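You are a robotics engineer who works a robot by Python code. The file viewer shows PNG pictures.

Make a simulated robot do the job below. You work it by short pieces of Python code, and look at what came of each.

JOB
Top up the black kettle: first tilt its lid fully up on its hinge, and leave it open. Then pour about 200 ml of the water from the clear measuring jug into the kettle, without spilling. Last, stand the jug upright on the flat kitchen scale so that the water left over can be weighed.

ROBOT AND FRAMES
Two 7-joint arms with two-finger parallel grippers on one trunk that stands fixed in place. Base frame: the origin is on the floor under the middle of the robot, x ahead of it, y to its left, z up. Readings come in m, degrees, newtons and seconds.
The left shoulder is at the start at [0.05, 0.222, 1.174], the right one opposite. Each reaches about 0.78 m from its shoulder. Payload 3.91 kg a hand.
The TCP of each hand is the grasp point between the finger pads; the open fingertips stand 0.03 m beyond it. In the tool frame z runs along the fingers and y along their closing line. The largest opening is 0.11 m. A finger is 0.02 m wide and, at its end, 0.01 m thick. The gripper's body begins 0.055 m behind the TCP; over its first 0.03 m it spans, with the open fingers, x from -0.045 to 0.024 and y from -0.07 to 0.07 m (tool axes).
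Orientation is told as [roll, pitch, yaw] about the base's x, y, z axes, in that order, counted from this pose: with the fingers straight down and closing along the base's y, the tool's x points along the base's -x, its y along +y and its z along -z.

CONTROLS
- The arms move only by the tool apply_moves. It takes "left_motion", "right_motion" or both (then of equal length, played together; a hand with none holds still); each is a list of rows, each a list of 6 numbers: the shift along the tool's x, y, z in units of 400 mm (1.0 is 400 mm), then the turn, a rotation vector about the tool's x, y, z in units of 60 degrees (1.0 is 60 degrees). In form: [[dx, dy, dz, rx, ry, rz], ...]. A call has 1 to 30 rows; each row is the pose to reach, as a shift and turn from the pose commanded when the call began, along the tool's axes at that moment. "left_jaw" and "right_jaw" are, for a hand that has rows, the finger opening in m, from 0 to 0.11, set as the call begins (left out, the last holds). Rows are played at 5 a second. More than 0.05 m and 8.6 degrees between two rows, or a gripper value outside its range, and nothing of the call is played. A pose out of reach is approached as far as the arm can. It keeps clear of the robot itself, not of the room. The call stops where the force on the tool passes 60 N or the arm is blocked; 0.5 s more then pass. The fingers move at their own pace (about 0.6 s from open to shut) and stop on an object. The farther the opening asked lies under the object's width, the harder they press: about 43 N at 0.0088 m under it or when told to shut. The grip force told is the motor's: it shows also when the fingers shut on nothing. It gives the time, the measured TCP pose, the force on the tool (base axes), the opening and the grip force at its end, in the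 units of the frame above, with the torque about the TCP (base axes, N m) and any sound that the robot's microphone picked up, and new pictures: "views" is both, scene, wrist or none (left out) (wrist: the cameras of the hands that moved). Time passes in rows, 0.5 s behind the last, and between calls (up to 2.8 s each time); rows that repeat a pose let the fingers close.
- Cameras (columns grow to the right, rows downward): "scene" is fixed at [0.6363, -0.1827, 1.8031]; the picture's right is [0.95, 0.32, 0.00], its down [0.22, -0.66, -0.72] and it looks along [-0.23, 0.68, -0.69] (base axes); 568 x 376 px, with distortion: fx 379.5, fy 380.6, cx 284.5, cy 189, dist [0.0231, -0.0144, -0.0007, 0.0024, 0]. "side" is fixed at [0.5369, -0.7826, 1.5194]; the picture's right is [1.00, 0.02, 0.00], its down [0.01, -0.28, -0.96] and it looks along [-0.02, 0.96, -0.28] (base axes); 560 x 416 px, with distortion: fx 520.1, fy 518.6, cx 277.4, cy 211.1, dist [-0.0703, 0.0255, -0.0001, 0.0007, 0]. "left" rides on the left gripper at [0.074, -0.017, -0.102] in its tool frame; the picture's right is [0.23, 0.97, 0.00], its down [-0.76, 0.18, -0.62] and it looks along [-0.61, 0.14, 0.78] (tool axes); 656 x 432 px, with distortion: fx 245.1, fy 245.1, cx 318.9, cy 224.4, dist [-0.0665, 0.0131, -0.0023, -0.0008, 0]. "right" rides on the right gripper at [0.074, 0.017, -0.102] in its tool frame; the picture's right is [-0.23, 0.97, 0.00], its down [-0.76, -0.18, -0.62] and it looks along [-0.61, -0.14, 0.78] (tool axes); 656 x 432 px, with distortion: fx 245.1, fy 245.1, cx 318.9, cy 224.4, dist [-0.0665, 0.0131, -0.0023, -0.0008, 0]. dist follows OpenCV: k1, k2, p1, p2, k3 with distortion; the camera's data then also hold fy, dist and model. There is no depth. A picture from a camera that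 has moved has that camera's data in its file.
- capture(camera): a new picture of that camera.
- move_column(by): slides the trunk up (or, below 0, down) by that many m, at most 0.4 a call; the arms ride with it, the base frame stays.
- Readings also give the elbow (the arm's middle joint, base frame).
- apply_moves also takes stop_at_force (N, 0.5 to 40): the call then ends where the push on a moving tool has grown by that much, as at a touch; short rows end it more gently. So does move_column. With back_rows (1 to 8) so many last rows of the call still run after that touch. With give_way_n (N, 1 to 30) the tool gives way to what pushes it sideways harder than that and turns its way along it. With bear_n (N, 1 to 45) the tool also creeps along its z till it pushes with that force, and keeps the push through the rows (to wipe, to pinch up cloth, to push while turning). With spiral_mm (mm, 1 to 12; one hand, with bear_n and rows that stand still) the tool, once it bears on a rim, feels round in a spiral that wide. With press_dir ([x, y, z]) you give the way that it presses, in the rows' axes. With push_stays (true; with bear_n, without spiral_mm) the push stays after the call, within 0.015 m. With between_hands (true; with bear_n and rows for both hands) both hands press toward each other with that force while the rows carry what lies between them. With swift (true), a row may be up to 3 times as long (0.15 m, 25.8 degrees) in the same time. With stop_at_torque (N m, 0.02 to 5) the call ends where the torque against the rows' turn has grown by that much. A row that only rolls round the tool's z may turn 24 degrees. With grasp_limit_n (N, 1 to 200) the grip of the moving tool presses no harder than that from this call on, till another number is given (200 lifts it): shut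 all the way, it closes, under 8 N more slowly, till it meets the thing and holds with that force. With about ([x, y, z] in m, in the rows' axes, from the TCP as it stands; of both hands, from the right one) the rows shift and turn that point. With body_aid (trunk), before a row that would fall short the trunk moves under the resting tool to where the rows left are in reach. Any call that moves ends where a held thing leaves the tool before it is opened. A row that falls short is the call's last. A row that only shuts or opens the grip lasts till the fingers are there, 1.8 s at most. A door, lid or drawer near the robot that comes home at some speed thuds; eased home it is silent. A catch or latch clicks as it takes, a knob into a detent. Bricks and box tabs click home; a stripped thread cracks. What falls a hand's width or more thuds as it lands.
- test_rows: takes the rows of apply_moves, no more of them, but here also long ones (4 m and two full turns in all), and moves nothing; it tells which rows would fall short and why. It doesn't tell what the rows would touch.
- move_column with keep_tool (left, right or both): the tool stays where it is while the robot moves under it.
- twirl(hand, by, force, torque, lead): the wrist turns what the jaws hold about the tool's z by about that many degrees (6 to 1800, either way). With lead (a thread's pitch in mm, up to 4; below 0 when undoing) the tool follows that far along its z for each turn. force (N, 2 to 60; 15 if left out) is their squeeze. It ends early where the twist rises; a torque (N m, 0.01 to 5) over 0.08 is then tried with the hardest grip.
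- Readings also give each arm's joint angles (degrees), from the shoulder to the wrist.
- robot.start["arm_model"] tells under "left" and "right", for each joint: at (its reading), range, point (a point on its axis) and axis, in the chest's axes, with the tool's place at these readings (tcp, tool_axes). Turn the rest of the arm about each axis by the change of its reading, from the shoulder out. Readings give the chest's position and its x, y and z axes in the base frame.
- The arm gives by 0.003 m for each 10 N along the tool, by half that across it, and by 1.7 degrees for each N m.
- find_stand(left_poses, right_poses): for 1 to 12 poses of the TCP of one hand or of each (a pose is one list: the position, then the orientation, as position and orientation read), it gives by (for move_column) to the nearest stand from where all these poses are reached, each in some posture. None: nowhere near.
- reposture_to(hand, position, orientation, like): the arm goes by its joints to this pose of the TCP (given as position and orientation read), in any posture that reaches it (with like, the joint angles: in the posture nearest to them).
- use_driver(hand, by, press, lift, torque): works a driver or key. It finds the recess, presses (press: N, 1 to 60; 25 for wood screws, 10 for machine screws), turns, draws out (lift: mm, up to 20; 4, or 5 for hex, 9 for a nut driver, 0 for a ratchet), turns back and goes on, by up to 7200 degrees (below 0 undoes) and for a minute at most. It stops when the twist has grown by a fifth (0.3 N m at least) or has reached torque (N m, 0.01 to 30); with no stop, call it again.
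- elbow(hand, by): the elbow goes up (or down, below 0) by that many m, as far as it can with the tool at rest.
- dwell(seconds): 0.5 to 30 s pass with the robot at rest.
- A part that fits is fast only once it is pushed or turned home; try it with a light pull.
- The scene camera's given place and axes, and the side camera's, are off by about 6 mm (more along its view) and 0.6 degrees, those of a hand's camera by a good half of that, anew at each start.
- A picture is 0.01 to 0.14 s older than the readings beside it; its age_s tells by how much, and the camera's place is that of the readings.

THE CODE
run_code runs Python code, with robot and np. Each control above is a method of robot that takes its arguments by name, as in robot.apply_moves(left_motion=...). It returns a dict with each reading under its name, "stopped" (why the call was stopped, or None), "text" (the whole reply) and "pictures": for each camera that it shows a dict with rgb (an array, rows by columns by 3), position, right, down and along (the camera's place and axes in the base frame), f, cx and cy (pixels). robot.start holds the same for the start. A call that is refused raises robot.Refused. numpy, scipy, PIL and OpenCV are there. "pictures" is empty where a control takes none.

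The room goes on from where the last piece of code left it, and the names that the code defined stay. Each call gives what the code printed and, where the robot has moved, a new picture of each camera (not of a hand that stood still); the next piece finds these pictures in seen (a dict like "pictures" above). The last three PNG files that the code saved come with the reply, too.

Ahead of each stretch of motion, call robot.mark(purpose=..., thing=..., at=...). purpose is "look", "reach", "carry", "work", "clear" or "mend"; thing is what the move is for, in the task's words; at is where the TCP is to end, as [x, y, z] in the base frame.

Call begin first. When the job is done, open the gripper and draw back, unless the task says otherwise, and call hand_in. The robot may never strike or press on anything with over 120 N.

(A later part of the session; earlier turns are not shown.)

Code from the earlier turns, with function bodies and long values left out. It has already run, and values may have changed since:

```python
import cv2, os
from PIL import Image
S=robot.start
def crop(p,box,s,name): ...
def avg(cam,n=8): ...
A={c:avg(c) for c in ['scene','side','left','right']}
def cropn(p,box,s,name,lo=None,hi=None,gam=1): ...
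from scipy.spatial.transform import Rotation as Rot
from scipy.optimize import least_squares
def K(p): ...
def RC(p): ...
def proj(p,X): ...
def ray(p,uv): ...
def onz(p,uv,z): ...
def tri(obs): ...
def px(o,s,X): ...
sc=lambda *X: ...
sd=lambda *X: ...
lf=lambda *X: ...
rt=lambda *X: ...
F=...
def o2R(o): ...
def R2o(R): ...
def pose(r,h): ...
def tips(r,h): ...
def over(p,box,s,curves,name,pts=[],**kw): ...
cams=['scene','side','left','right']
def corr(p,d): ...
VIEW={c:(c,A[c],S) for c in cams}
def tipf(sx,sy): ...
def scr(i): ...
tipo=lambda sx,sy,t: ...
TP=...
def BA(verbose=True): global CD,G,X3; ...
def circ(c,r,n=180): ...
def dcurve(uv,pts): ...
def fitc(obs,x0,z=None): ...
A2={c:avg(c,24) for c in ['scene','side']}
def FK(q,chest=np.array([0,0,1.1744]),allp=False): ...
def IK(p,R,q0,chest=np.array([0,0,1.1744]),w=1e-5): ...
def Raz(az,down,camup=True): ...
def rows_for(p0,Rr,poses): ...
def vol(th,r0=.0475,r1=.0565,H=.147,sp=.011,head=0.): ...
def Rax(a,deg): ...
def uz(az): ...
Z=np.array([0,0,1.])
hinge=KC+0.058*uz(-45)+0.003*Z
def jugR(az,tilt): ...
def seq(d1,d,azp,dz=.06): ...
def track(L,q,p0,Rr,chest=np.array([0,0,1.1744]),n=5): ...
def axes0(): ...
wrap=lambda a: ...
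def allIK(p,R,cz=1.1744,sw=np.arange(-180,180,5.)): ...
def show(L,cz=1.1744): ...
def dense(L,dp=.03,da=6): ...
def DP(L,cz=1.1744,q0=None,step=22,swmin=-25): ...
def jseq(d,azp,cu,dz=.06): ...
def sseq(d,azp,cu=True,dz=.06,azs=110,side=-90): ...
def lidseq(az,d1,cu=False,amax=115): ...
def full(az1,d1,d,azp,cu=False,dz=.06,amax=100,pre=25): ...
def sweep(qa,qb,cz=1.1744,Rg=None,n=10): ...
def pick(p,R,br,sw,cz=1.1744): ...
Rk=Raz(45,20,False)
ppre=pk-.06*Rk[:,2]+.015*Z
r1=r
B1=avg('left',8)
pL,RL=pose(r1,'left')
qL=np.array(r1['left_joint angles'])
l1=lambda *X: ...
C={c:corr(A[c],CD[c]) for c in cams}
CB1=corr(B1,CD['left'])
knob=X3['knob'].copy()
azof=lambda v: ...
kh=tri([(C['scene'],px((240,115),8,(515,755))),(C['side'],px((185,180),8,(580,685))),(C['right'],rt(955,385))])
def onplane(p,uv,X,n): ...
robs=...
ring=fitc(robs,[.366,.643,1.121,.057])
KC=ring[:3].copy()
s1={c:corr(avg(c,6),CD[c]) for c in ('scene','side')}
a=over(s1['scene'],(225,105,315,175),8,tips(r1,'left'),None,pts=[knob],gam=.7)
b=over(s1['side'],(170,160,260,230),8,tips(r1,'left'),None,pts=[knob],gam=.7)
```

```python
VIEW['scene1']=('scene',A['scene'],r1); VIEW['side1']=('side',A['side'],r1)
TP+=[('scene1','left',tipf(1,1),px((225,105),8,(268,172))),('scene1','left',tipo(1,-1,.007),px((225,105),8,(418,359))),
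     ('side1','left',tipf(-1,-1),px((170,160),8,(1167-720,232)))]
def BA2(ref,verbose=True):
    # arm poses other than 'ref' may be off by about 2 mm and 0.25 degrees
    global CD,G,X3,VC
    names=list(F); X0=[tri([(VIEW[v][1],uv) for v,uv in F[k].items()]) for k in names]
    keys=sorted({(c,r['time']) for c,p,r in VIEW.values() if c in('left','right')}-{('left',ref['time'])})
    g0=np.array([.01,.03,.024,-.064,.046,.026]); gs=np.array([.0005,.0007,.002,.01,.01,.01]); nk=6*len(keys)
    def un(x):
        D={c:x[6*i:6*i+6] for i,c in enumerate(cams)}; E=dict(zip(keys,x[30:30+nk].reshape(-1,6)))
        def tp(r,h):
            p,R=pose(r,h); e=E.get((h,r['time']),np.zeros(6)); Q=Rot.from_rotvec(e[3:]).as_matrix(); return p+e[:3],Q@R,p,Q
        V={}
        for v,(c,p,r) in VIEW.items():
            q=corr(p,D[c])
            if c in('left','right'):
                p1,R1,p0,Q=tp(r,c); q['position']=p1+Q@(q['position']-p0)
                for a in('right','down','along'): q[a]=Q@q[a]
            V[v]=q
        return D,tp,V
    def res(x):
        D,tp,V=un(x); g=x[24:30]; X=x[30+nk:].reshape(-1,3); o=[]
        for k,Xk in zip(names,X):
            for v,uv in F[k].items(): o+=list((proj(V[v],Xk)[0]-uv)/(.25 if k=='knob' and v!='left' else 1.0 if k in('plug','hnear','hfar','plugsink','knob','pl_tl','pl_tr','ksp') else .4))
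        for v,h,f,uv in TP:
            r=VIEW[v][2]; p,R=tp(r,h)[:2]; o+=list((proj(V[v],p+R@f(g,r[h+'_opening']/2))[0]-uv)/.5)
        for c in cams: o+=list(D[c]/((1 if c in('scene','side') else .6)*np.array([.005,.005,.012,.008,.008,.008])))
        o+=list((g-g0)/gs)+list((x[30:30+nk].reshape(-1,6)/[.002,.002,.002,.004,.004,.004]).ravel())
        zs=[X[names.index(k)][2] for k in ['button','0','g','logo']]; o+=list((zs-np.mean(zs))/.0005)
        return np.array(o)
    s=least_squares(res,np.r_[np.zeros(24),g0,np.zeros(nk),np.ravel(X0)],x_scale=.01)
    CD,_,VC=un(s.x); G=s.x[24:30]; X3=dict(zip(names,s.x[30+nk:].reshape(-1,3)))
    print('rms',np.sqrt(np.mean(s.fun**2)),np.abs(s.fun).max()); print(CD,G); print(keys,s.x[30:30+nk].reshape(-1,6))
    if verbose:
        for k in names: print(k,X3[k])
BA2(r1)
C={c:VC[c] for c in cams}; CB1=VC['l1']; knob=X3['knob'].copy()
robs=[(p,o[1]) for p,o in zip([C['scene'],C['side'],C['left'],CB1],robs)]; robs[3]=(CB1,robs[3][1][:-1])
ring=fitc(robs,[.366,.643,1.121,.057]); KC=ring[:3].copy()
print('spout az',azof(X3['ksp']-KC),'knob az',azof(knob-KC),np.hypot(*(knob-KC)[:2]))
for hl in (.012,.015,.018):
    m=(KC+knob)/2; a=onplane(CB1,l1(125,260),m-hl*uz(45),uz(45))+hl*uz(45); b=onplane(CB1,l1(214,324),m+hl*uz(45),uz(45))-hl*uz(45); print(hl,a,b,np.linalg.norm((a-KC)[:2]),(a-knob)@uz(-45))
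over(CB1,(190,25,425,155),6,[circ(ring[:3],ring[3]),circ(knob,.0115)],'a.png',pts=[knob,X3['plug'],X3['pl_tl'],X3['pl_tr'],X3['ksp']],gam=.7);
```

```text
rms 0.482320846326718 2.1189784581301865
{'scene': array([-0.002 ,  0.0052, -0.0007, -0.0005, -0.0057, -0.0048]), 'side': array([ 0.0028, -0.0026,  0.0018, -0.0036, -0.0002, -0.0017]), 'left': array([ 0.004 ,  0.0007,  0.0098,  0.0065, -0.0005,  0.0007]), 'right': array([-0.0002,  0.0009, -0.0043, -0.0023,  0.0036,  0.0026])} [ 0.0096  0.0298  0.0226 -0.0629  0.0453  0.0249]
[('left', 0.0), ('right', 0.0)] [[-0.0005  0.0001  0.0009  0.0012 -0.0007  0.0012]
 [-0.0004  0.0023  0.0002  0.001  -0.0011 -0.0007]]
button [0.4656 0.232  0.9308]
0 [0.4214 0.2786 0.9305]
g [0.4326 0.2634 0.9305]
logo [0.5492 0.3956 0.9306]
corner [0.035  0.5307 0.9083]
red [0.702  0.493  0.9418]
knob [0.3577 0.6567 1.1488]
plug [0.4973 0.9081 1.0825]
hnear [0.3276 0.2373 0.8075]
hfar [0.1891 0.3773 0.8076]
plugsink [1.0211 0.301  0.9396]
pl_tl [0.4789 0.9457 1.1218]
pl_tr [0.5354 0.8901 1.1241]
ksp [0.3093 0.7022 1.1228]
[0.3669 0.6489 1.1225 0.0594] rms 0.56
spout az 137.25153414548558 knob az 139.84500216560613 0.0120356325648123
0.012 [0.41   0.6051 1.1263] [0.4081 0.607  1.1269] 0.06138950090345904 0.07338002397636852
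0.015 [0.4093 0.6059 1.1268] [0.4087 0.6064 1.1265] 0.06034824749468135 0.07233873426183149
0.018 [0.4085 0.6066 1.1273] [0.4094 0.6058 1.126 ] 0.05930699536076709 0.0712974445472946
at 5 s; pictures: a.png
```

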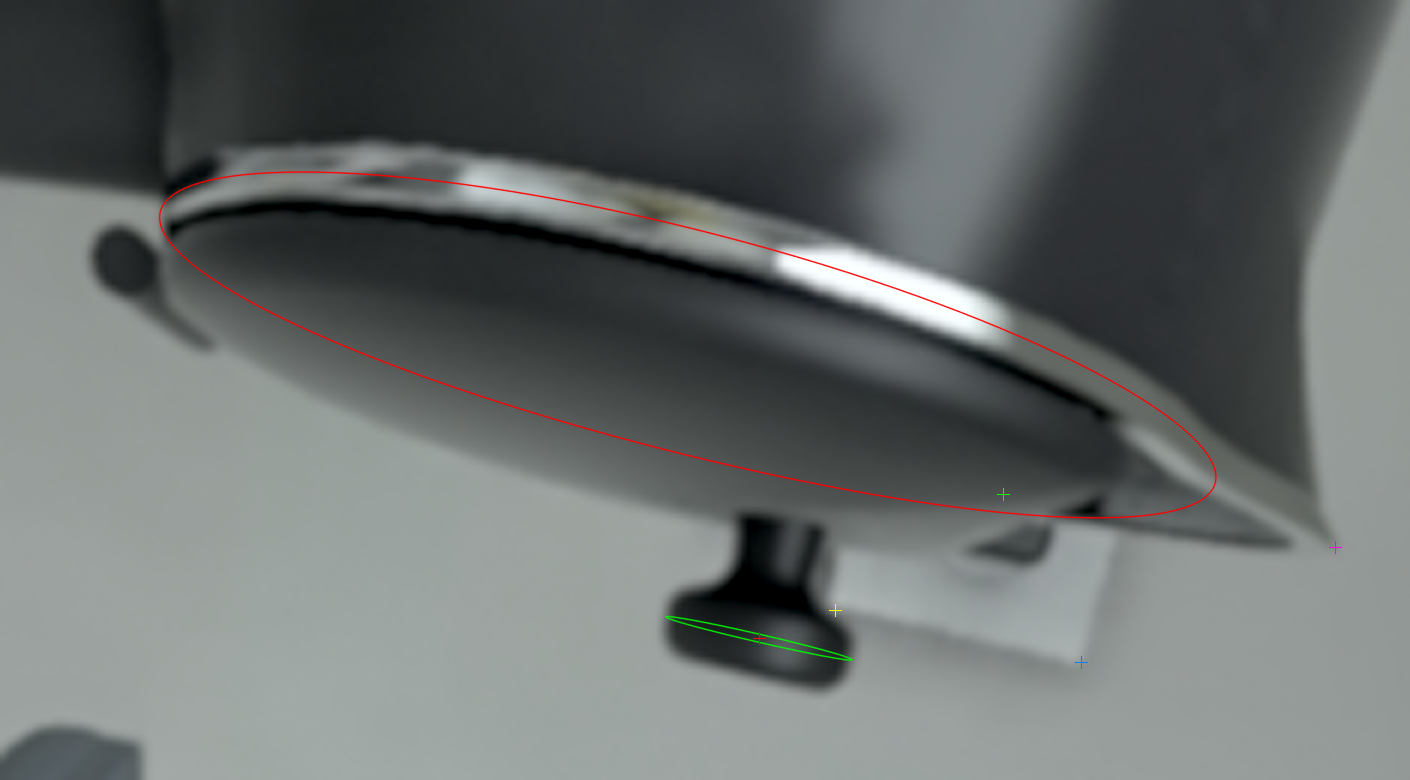

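```python
hinge=np.array([.4093,.6062,1.1267]); hax=uz(45.7); KC=np.array([.367,.648,1.125])
cmd=[ppre.copy(),Rk.copy()]; LOG=[]
def ease(n): t=np.arange(1,n+1)/n; return t*t*(3-2*t)
def lerp(a,b,s): return (a[0]+(b[0]-a[0])*s, a[1]@Rot.from_rotvec(Rot.from_matrix(a[1].T@b[1]).as_rotvec()*s).as_matrix())
def brief(r): print('\n'.join(l for l in r['text'].split('\n') if not l.startswith(('right_','chest axes','trunk'))))
def go(poses,quiet=False,**kw):
    global cmd
    r=robot.apply_moves(left_motion=[[float(v) for v in w] for w in rows_for(cmd[0],cmd[1],poses)],**kw); LOG.append(r)
    p,R=pose(r,'left'); tgt=poses[-1]
    if not quiet: brief(r); print('err mm',((p-tgt[0])*1e3).round(1),'deg',np.degrees(Rot.from_matrix(R@tgt[1].T).as_rotvec()).round(2),r['stopped'])
    cmd=[tgt[0].copy(),tgt[1].copy()] if not r['stopped'] else [p,R]
    return r
Rk=Raz(45.7,20,False); pk=knob-.02*Rk[:,2]+.003*Z
robot.mark(purpose='reach',thing='kettle lid',at=pk.tolist())
r2=go([lerp(cmd,(pk,Rk),s) for s in ease(7)],left_jaw=0.036)
B2=avg('left',4); CB2=corr(B2,CD['left'])
over(CB2,(170,20,460,250),5,[circ(knob,.0115),circ(ring[:3],.058),np.array([hinge-.016*hax,hinge+.016*hax])]+tips(r2,'left'),'a.png',pts=[knob,X3['ksp']],gam=.7);
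```

```text
time: 7.1
left_position: [0.3449, 0.6429, 1.1576]
left_orientation: [0.5, -70.1, 45.1]
left_ft_force: [0.0, 0.3, 0.3]
left_wrist_torque: [0.02, -0.01, 0.03]
left_opening: 0.0356
left_finger_force: 0.0
left_joint angles: [52.4, 123.4, -60.3, 116.5, 33.9, -41.6, 84.3]
left_elbow: [-0.0619, 0.48, 1.274]
left joints allow a turn about the tool's z of: [320.0, -110.0]
chest position: [0.0, 0.0002, 1.1749]
err mm [ 0.3 -0.3 -1. ] deg [ 0.19  0.05 -0.13] None
at 7 s; pictures: scene, left, side, a.png
```

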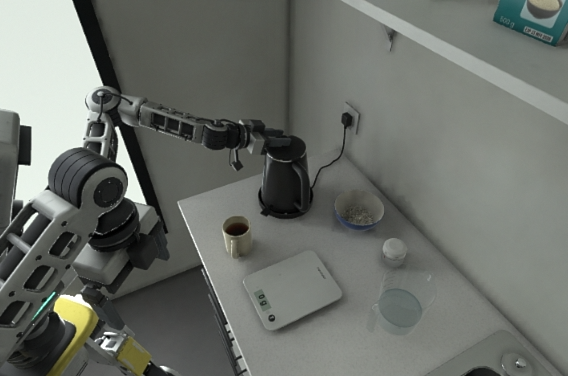

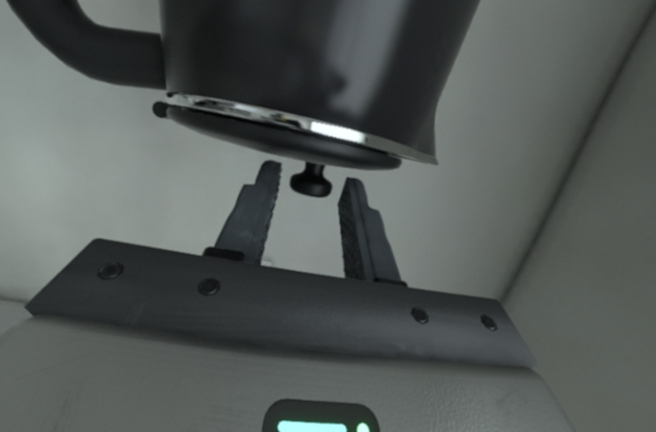

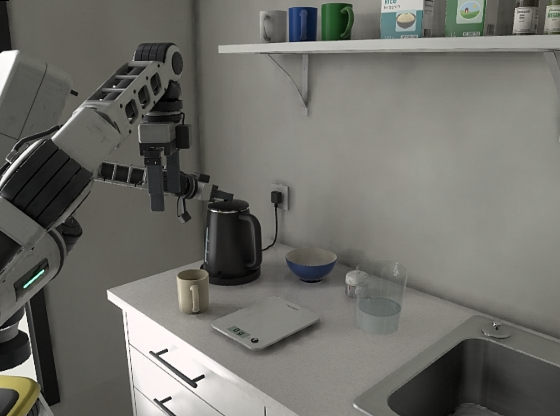

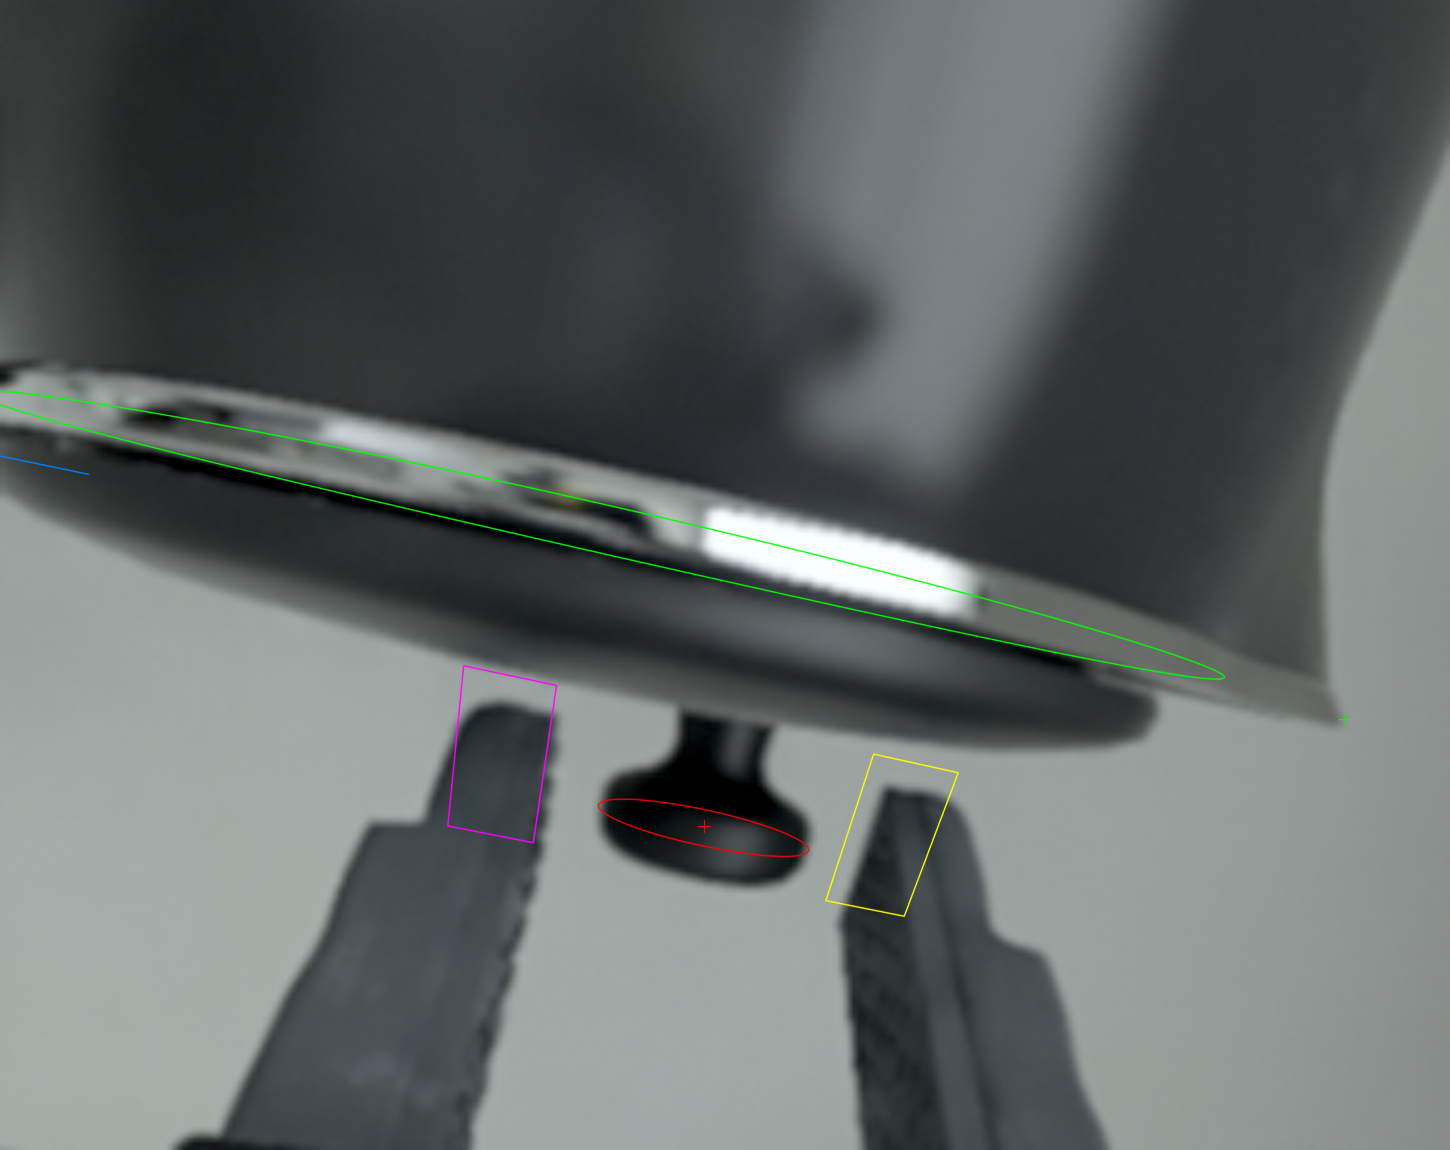

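```python
def camintool(p,r):
    a,R=pose(r,'left'); return (R.T@(p['position']-a)),RC(p)@R
for p,r in [(A['left'],S),(B1,r1),(B2,r2)]: print(camintool(p,r))
CT,CR=camintool(A['left'],S)
def tcp_from(p):
    R=RC(p).T@CR; return p['position']-R@CT,R
print(tcp_from(B2)[0],R2o(tcp_from(B2)[1]),cmd[0],R2o(cmd[1])); print(tcp_from(B1)[0],R2o(tcp_from(B1)[1]),ppre)
print(open('now.json').read()[:1500])
s2={c:corr(avg(c,6),CD[c]) for c in ('scene','side')}
a=over(s2['scene'],(235,110,315,170),9,tips(r2,'left'),None,pts=[knob],gam=.6);b=over(s2['side'],(185,170,265,230),9,tips(r2,'left'),None,pts=[knob],gam=.6)
Image.fromarray(np.hstack([a,b])).save('b.png')
```

```text
(array([ 0.0752, -0.0169, -0.1021]), array([[ 0.2266,  0.974 ,  0.0012],
       [-0.7624,  0.1781, -0.6221],
       [-0.6061,  0.14  ,  0.783 ]]))
(array([ 0.0747, -0.0171, -0.1027]), array([[ 0.2276,  0.9737,  0.002 ],
       [-0.7614,  0.1793, -0.623 ],
       [-0.607 ,  0.1403,  0.7822]]))
(array([ 0.0727, -0.0161, -0.1024]), array([[ 0.2285,  0.9735, -0.0032],
       [-0.7621,  0.1768, -0.6229],
       [-0.6058,  0.1448,  0.7823]]))
[0.3443 0.6443 1.16  ] [  0.4547 -70.0996  45.4263] [0.3446 0.6432 1.1586] [  0.  -70.   45.7]
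[0.3041 0.6031 1.1897] [  0.3023 -70.1757  44.9818] [0.3048 0.6032 1.1889]
{"scene": "pics/150_scene", "right": "pics/150_right", "left": "pics/150_left", "side": "pics/150_side"}
at 7 s; pictures: b.png
```

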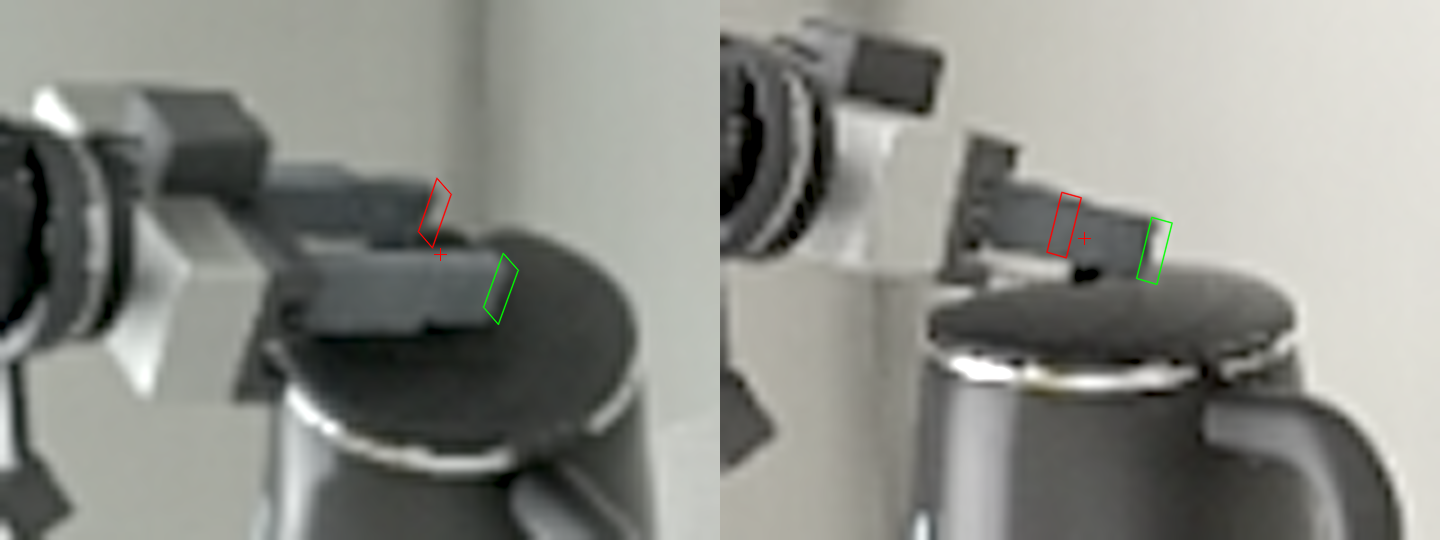

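```python
pg=cmd[0]+cmd[1]@np.array([.001,-.0008,.002])
r3=go([(pg,cmd[1])]*4,left_jaw=0.0,grasp_limit_n=9)
B3=avg('left',4); CB3=corr(B3,CD['left']); print(tcp_from(B3)[0],cmd[0])
a=over(CB2,(140,80,200,130),10,[np.array([hinge-.016*hax,hinge+.016*hax])],None,gam=.7)
b=over(CB3,(140,80,200,130),10,[np.array([hinge-.016*hax,hinge+.016*hax])],None,gam=.7)
Image.fromarray(np.hstack([a,b])).save('a.png')
over(CB3,(240,130,450,250),5,[circ(knob,.0115)],'b.png',pts=[knob,X3['ksp']],gam=.7);
```

```text
time: 8.3
left_position: [0.3461, 0.6443, 1.1578]
left_orientation: [0.6, -70.1, 45.1]
left_ft_force: [0.2, 0.7, 0.0]
left_mean force: [0.11, 0.45, 0.24]
left_wrist_torque: [0.01, 0.01, 0.05]
left_opening: 0.0234
left_finger_force: 3.3
left_joint angles: [52.4, 123.0, -60.4, 116.3, 33.6, -41.8, 84.4]
left_elbow: [-0.0628, 0.4822, 1.272]
left joints allow a turn about the tool's z of: [330.0, -110.0]
chest position: [0.0, 0.0002, 1.1749]
err mm [-0.2  0.6  0.8] deg [ 0.21  0.08 -0.04] None
[0.3462 0.6439 1.1591] [0.3463 0.6437 1.157 ]
at 8 s; pictures: scene, left, side, a.png, b.png
```

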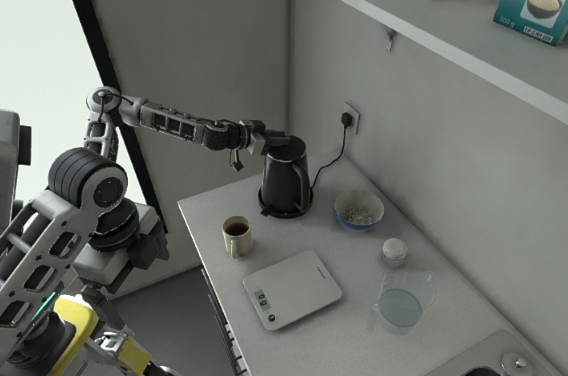

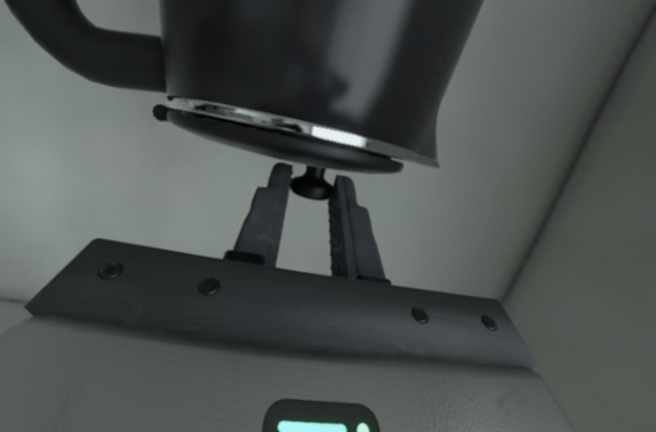

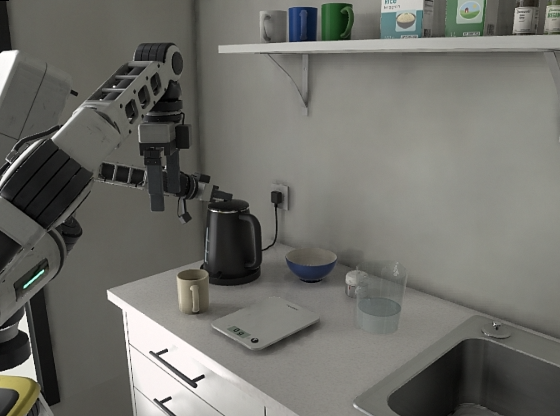

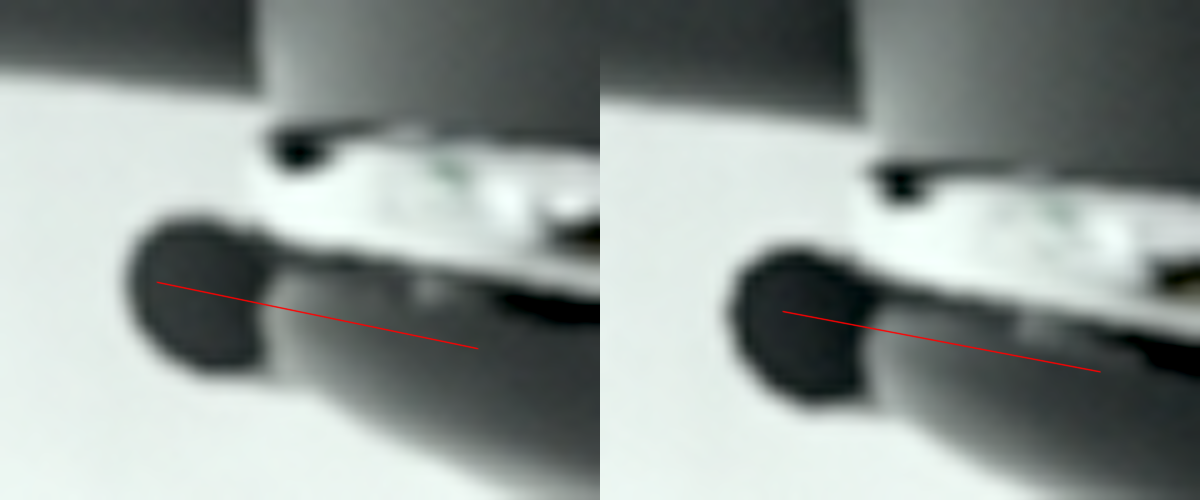

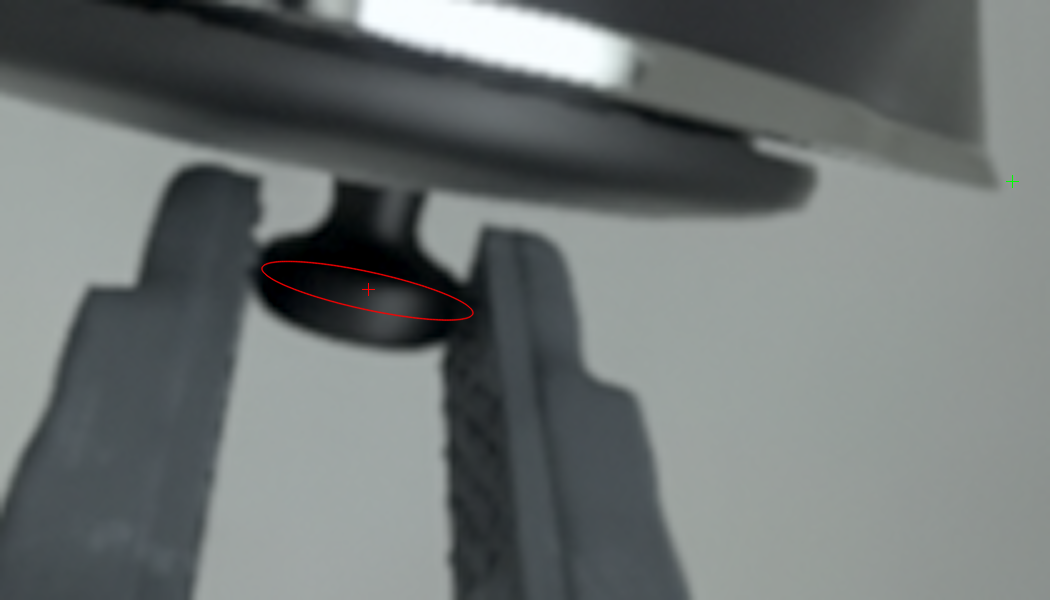

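```python
g0=(cmd[0].copy(),cmd[1].copy()); kn0=g0[0]+g0[1]@np.array([.0033,0,.019])
hax=uz(46.5); hc=kn0+.0723*uz(-43.5)-.0221*Z
def arc(a): Q=Rax(hax,a); return (hc+Q@(g0[0]-hc),Q@g0[1])
print(robot.test_rows(left_motion=rows_for(*cmd,[arc(a) for a in range(10,125,10)]))['text'])
robot.mark(purpose='work',thing='kettle lid',at=arc(95)[0].tolist())
angs=[0.5,2,4.5]+list(np.arange(8,64,3.7))+[66]
r4=go([arc(a) for a in angs],stop_at_force=6)
print(r4['left_mean force'] if 'left_mean force' in r4 else '',cmd[1].T@np.array(r4['left_ft_force']))
```

```text
every row is in reach
time: 12.7
left_position: [0.3988, 0.5933, 1.2058]
left_orientation: [81.0, -22.0, -21.6]
left_ft_force: [-1.9, -2.6, 3.3]
left_wrist_torque: [0.13, -0.13, 0.04]
left_opening: 0.0231
left_finger_force: 11.8
left_joint angles: [5.4, 123.6, -17.0, 116.8, 31.2, -77.1, 43.6]
left_elbow: [0.0552, 0.4753, 1.3358]
left joints allow a turn about the tool's z of: [230.0, -150.0]
chest position: [-0.0005, -0.0003, 1.1742]
err mm [ 0.3 -0.9  1.4] deg [0.41 0.05 0.37] None
 [-0.5087  2.8025 -3.6259]
at 13 s; pictures: scene, left, side
```

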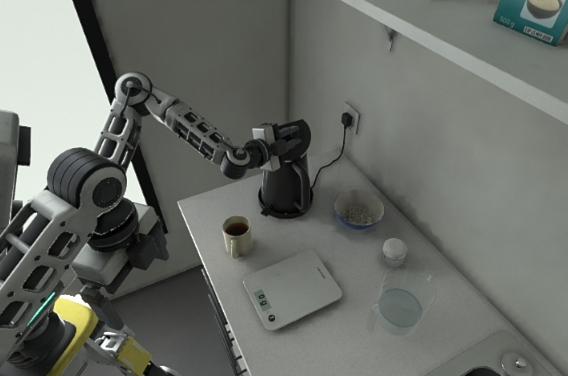

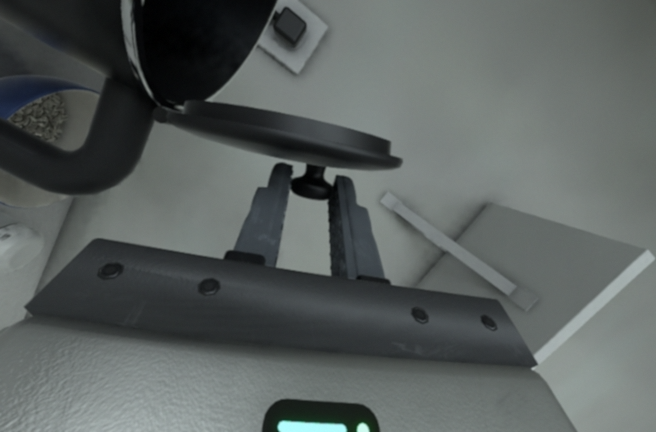

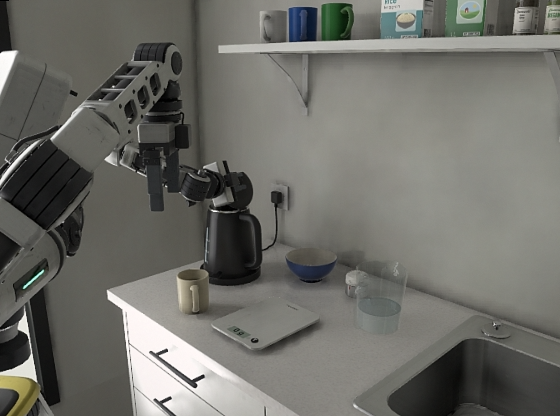

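```python
def shift(pa,pb,box):
    g=lambda p:p.get('rgbf',p['rgb']).astype(np.float32)[box[1]:box[3],box[0]:box[2]].mean(2)
    return cv2.findTransformECC(g(pa),g(pb),np.eye(2,3,dtype=np.float32),cv2.MOTION_TRANSLATION,(3,100,1e-6),None,1)[1][:,2]
def kcheck():
    s={c:avg(c,4) for c in ('scene','side')}
    print('scene base',shift(A2['scene'],s['scene'],(255,195,316,222)),'side base',shift(A2['side'],s['side'],(212,262,266,290)),'side handle',shift(A2['side'],s['side'],(240,214,268,240)),'side body',shift(A2['side'],s['side'],(200,220,225,250)))
    return s
s4=kcheck(); B4=avg('left',4)
a=cropn(B3,(140,70,420,210),5,None,gam=.6); b=cropn(B4,(140,70,420,210),5,None,gam=.6)
Image.fromarray(np.vstack([a,b])).save('a.png')
```

```text
scene base [ 0.0304 -0.0151] side base [0.0596 0.0003] side handle [0.1411 0.0277] side body [0.1081 0.0978]
at 13 s; pictures: a.png
```

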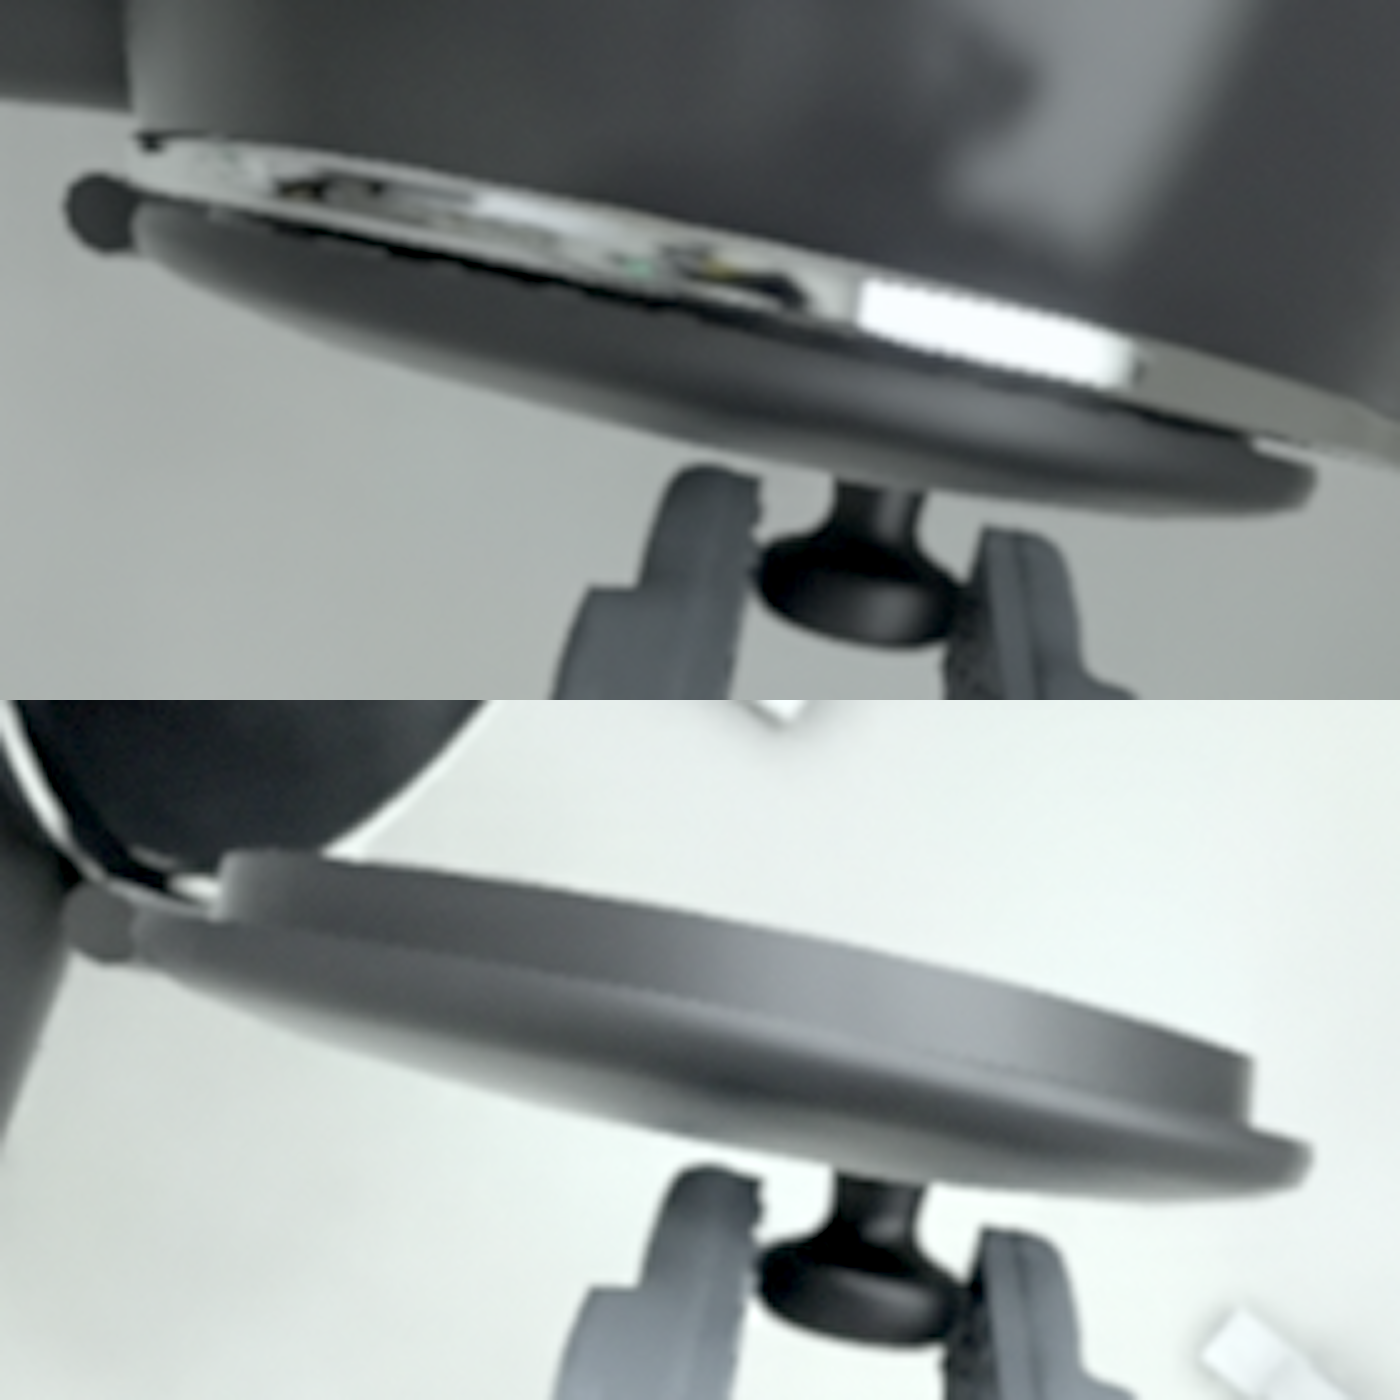

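```python
hax=uz(45.3); hc=hc+.0015*uz(-44.7)
g1=(cmd[0].copy(),cmd[1].copy()); rel=-.0012*hax+.0006*Z
def arc2(a): Q=Rax(hax,a-66); return (hc+Q@(g1[0]+rel*min(1,(a-66)/8)-hc),Q@g1[1])
def lidang(r): return np.degrees(Rot.from_matrix(pose(r,'left')[1]@g0[1].T).as_rotvec())@hax
r5=go([arc2(66+1.6*i) for i in range(1,31)],stop_at_force=2.5)
print('hand angle',lidang(r5),cmd[1].T@np.array(r5['left_ft_force']))
s5=kcheck(); B5=avg('left',4)
a=cropn(B4,(100,30,420,210),4,None,gam=.6); b=cropn(B5,(100,30,420,210),4,None,gam=.6)
Image.fromarray(np.vstack([a,b])).save('a.png')
```

```text
time: 14.4
left_position: [0.4056, 0.5864, 1.2048]
left_orientation: [83.8, -15.7, -22.7]
left_ft_force: [-1.1, -0.5, 0.4]
left_wrist_torque: [0.09, -0.08, 0.05]
left_opening: 0.0231
left_finger_force: 11.2
left_joint angles: [0.3, 125.3, -14.3, 116.9, 29.9, -79.6, 41.0]
left_elbow: [0.0666, 0.4692, 1.3403]
left joints allow a turn about the tool's z of: [230.0, -160.0]
chest position: [0.0, 0.0001, 1.1741]
stopped in row 6 (left hand): the force on the tool changed by as much as was asked; the commanded pose now lies on the row's line, as far along as the tool got
err mm [-34.6  35.1  24.9] deg [-28.47 -29.28   0.02] stopped in row 6 (left hand): the force on the tool changed by as much as was asked; the commanded pose now lies on the row's line, as far along as the tool got
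hand angle 73.14171014263194 [ 0.6829  0.5083 -0.9462]
scene base [0.0389 0.0307] side base [0.0521 0.0118] side handle [0.1023 0.02  ] side body [0.1004 0.1064]
at 14 s; pictures: scene, left, side, a.png
```

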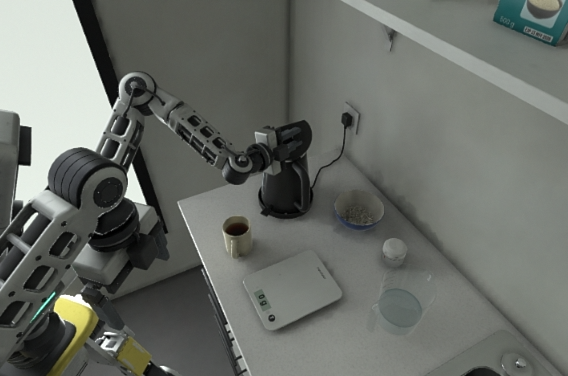

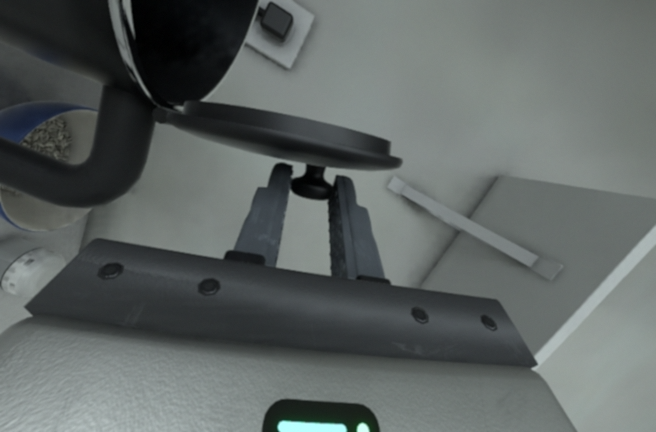

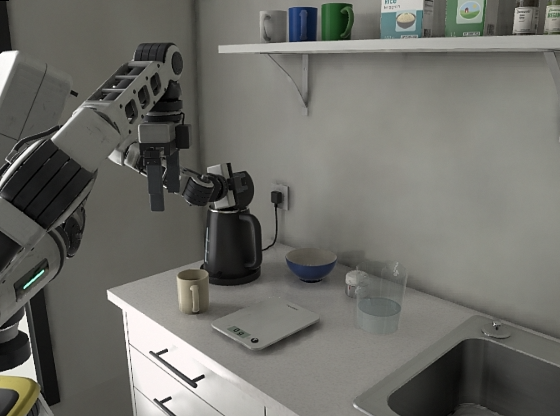

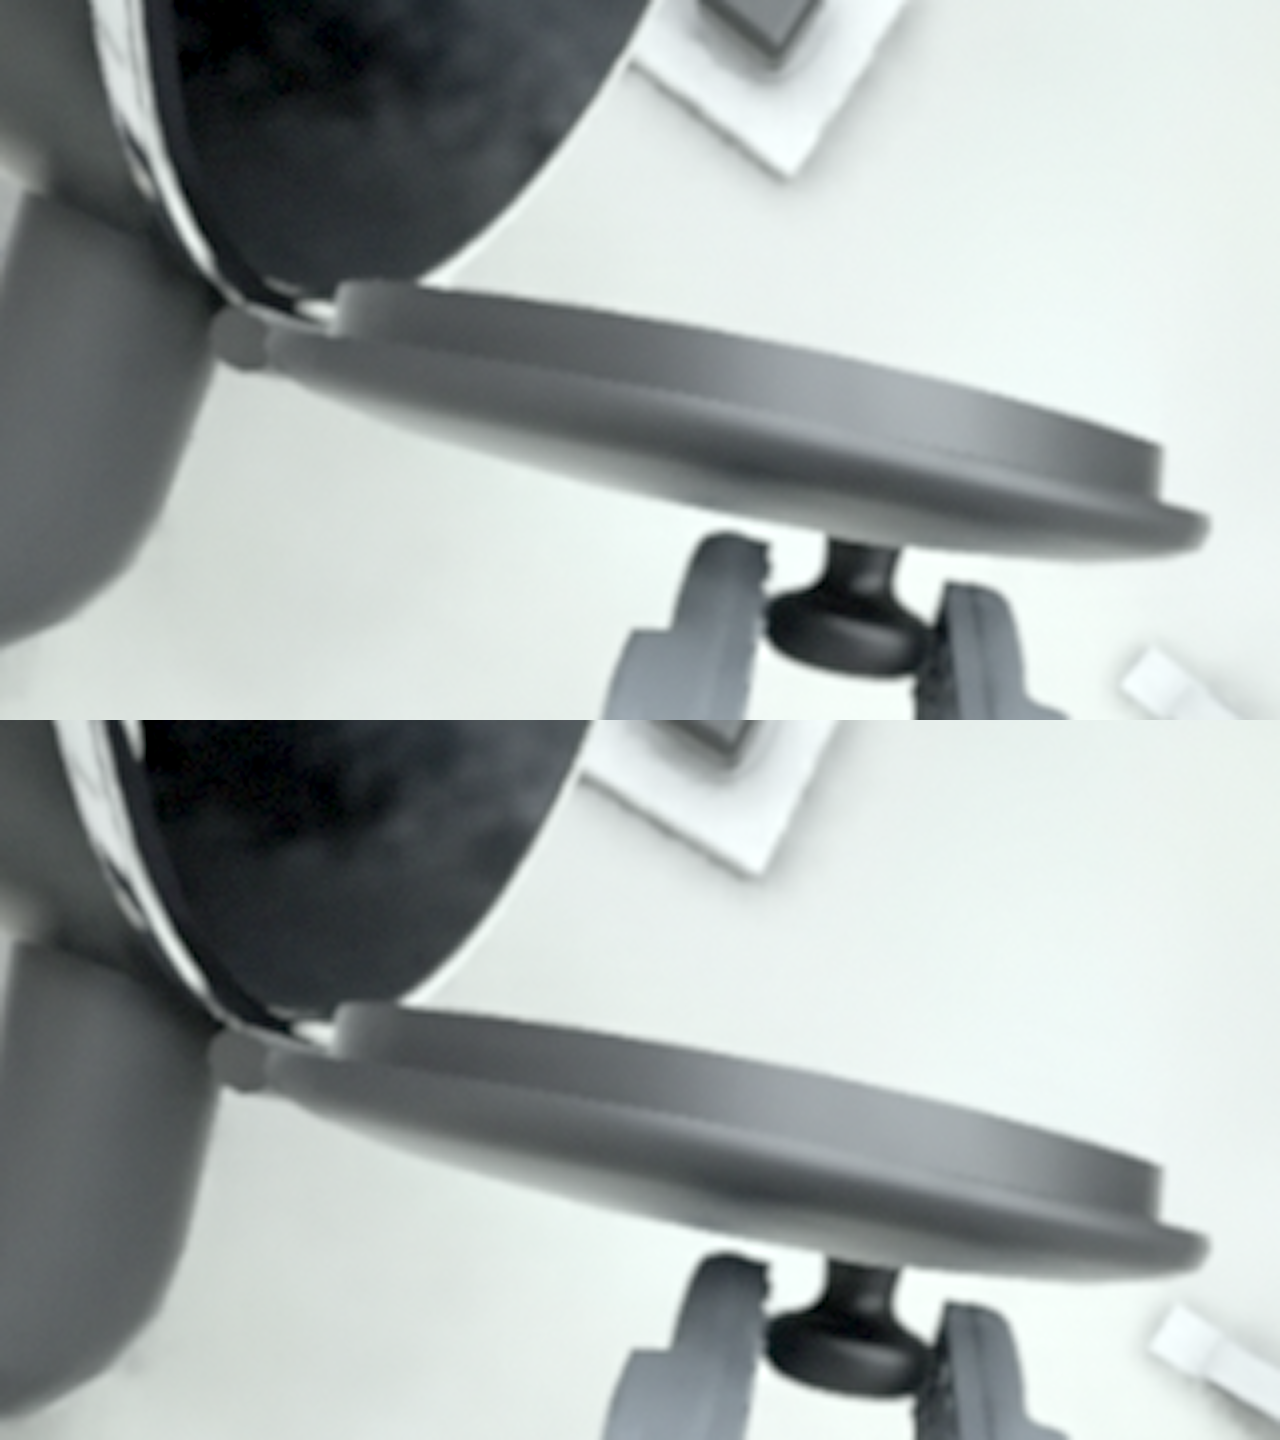

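```python
def arcpos(r,B):
    aa=np.arange(66,130,.1); p=(pose(r,'left')[0]+tcp_from(B)[0]+.0012*pose(r,'left')[1][:,0])/2
    return aa[np.argmin([np.linalg.norm(arc2(a)[0]-p) for a in aa])]
a5=(arcpos(r5,B5)+lidang(r5)-.3)/2; print(a5); cmd=list(arc2(a5))
r6=go([arc2(a5+1.6*i) for i in range(1,31)],stop_at_force=3)
B6=avg('left',4)
print('hand angle',lidang(r6),arcpos(r6,B6),cmd[1].T@np.array(r6['left_ft_force']))
s6=kcheck()
a=cropn(B5,(100,30,420,210),4,None,gam=.6); b=cropn(B6,(100,30,420,210),4,None,gam=.6)
Image.fromarray(np.vstack([a,b])).save('a.png')
```

```text
73.12085507131576
time: 16.6
left_position: [0.4148, 0.5767, 1.2017]
left_orientation: [88.0, -5.0, -23.3]
left_ft_force: [-0.1, 0.3, 0.9]
left_wrist_torque: [0.08, -0.05, -0.02]
left_opening: 0.0231
left_finger_force: 11.1
left_joint angles: [-7.8, 128.7, -11.1, 116.5, 28.3, -83.1, 37.0]
left_elbow: [0.094, 0.4575, 1.3522]
left joints allow a turn about the tool's z of: [220.0, -170.0]
chest position: [-0.0001, 0.0001, 1.1742]
stopped in row 8 (left hand): the force on the tool changed by as much as was asked; the commanded pose now lies on the row's line, as far along as the tool got
err mm [-29.9  29.9  29.4] deg [-25.44 -26.16   0.16] stopped in row 8 (left hand): the force on the tool changed by as much as was asked; the commanded pose now lies on the row's line, as far along as the tool got
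hand angle 84.60735691406767 83.29999999999902 [0.1313 0.9226 0.2039]
scene base [0.0334 0.0195] side base [0.0546 0.0164] side handle [0.0848 0.0154] side body [0.0862 0.0972]
at 17 s; pictures: scene, left, side, a.png
```

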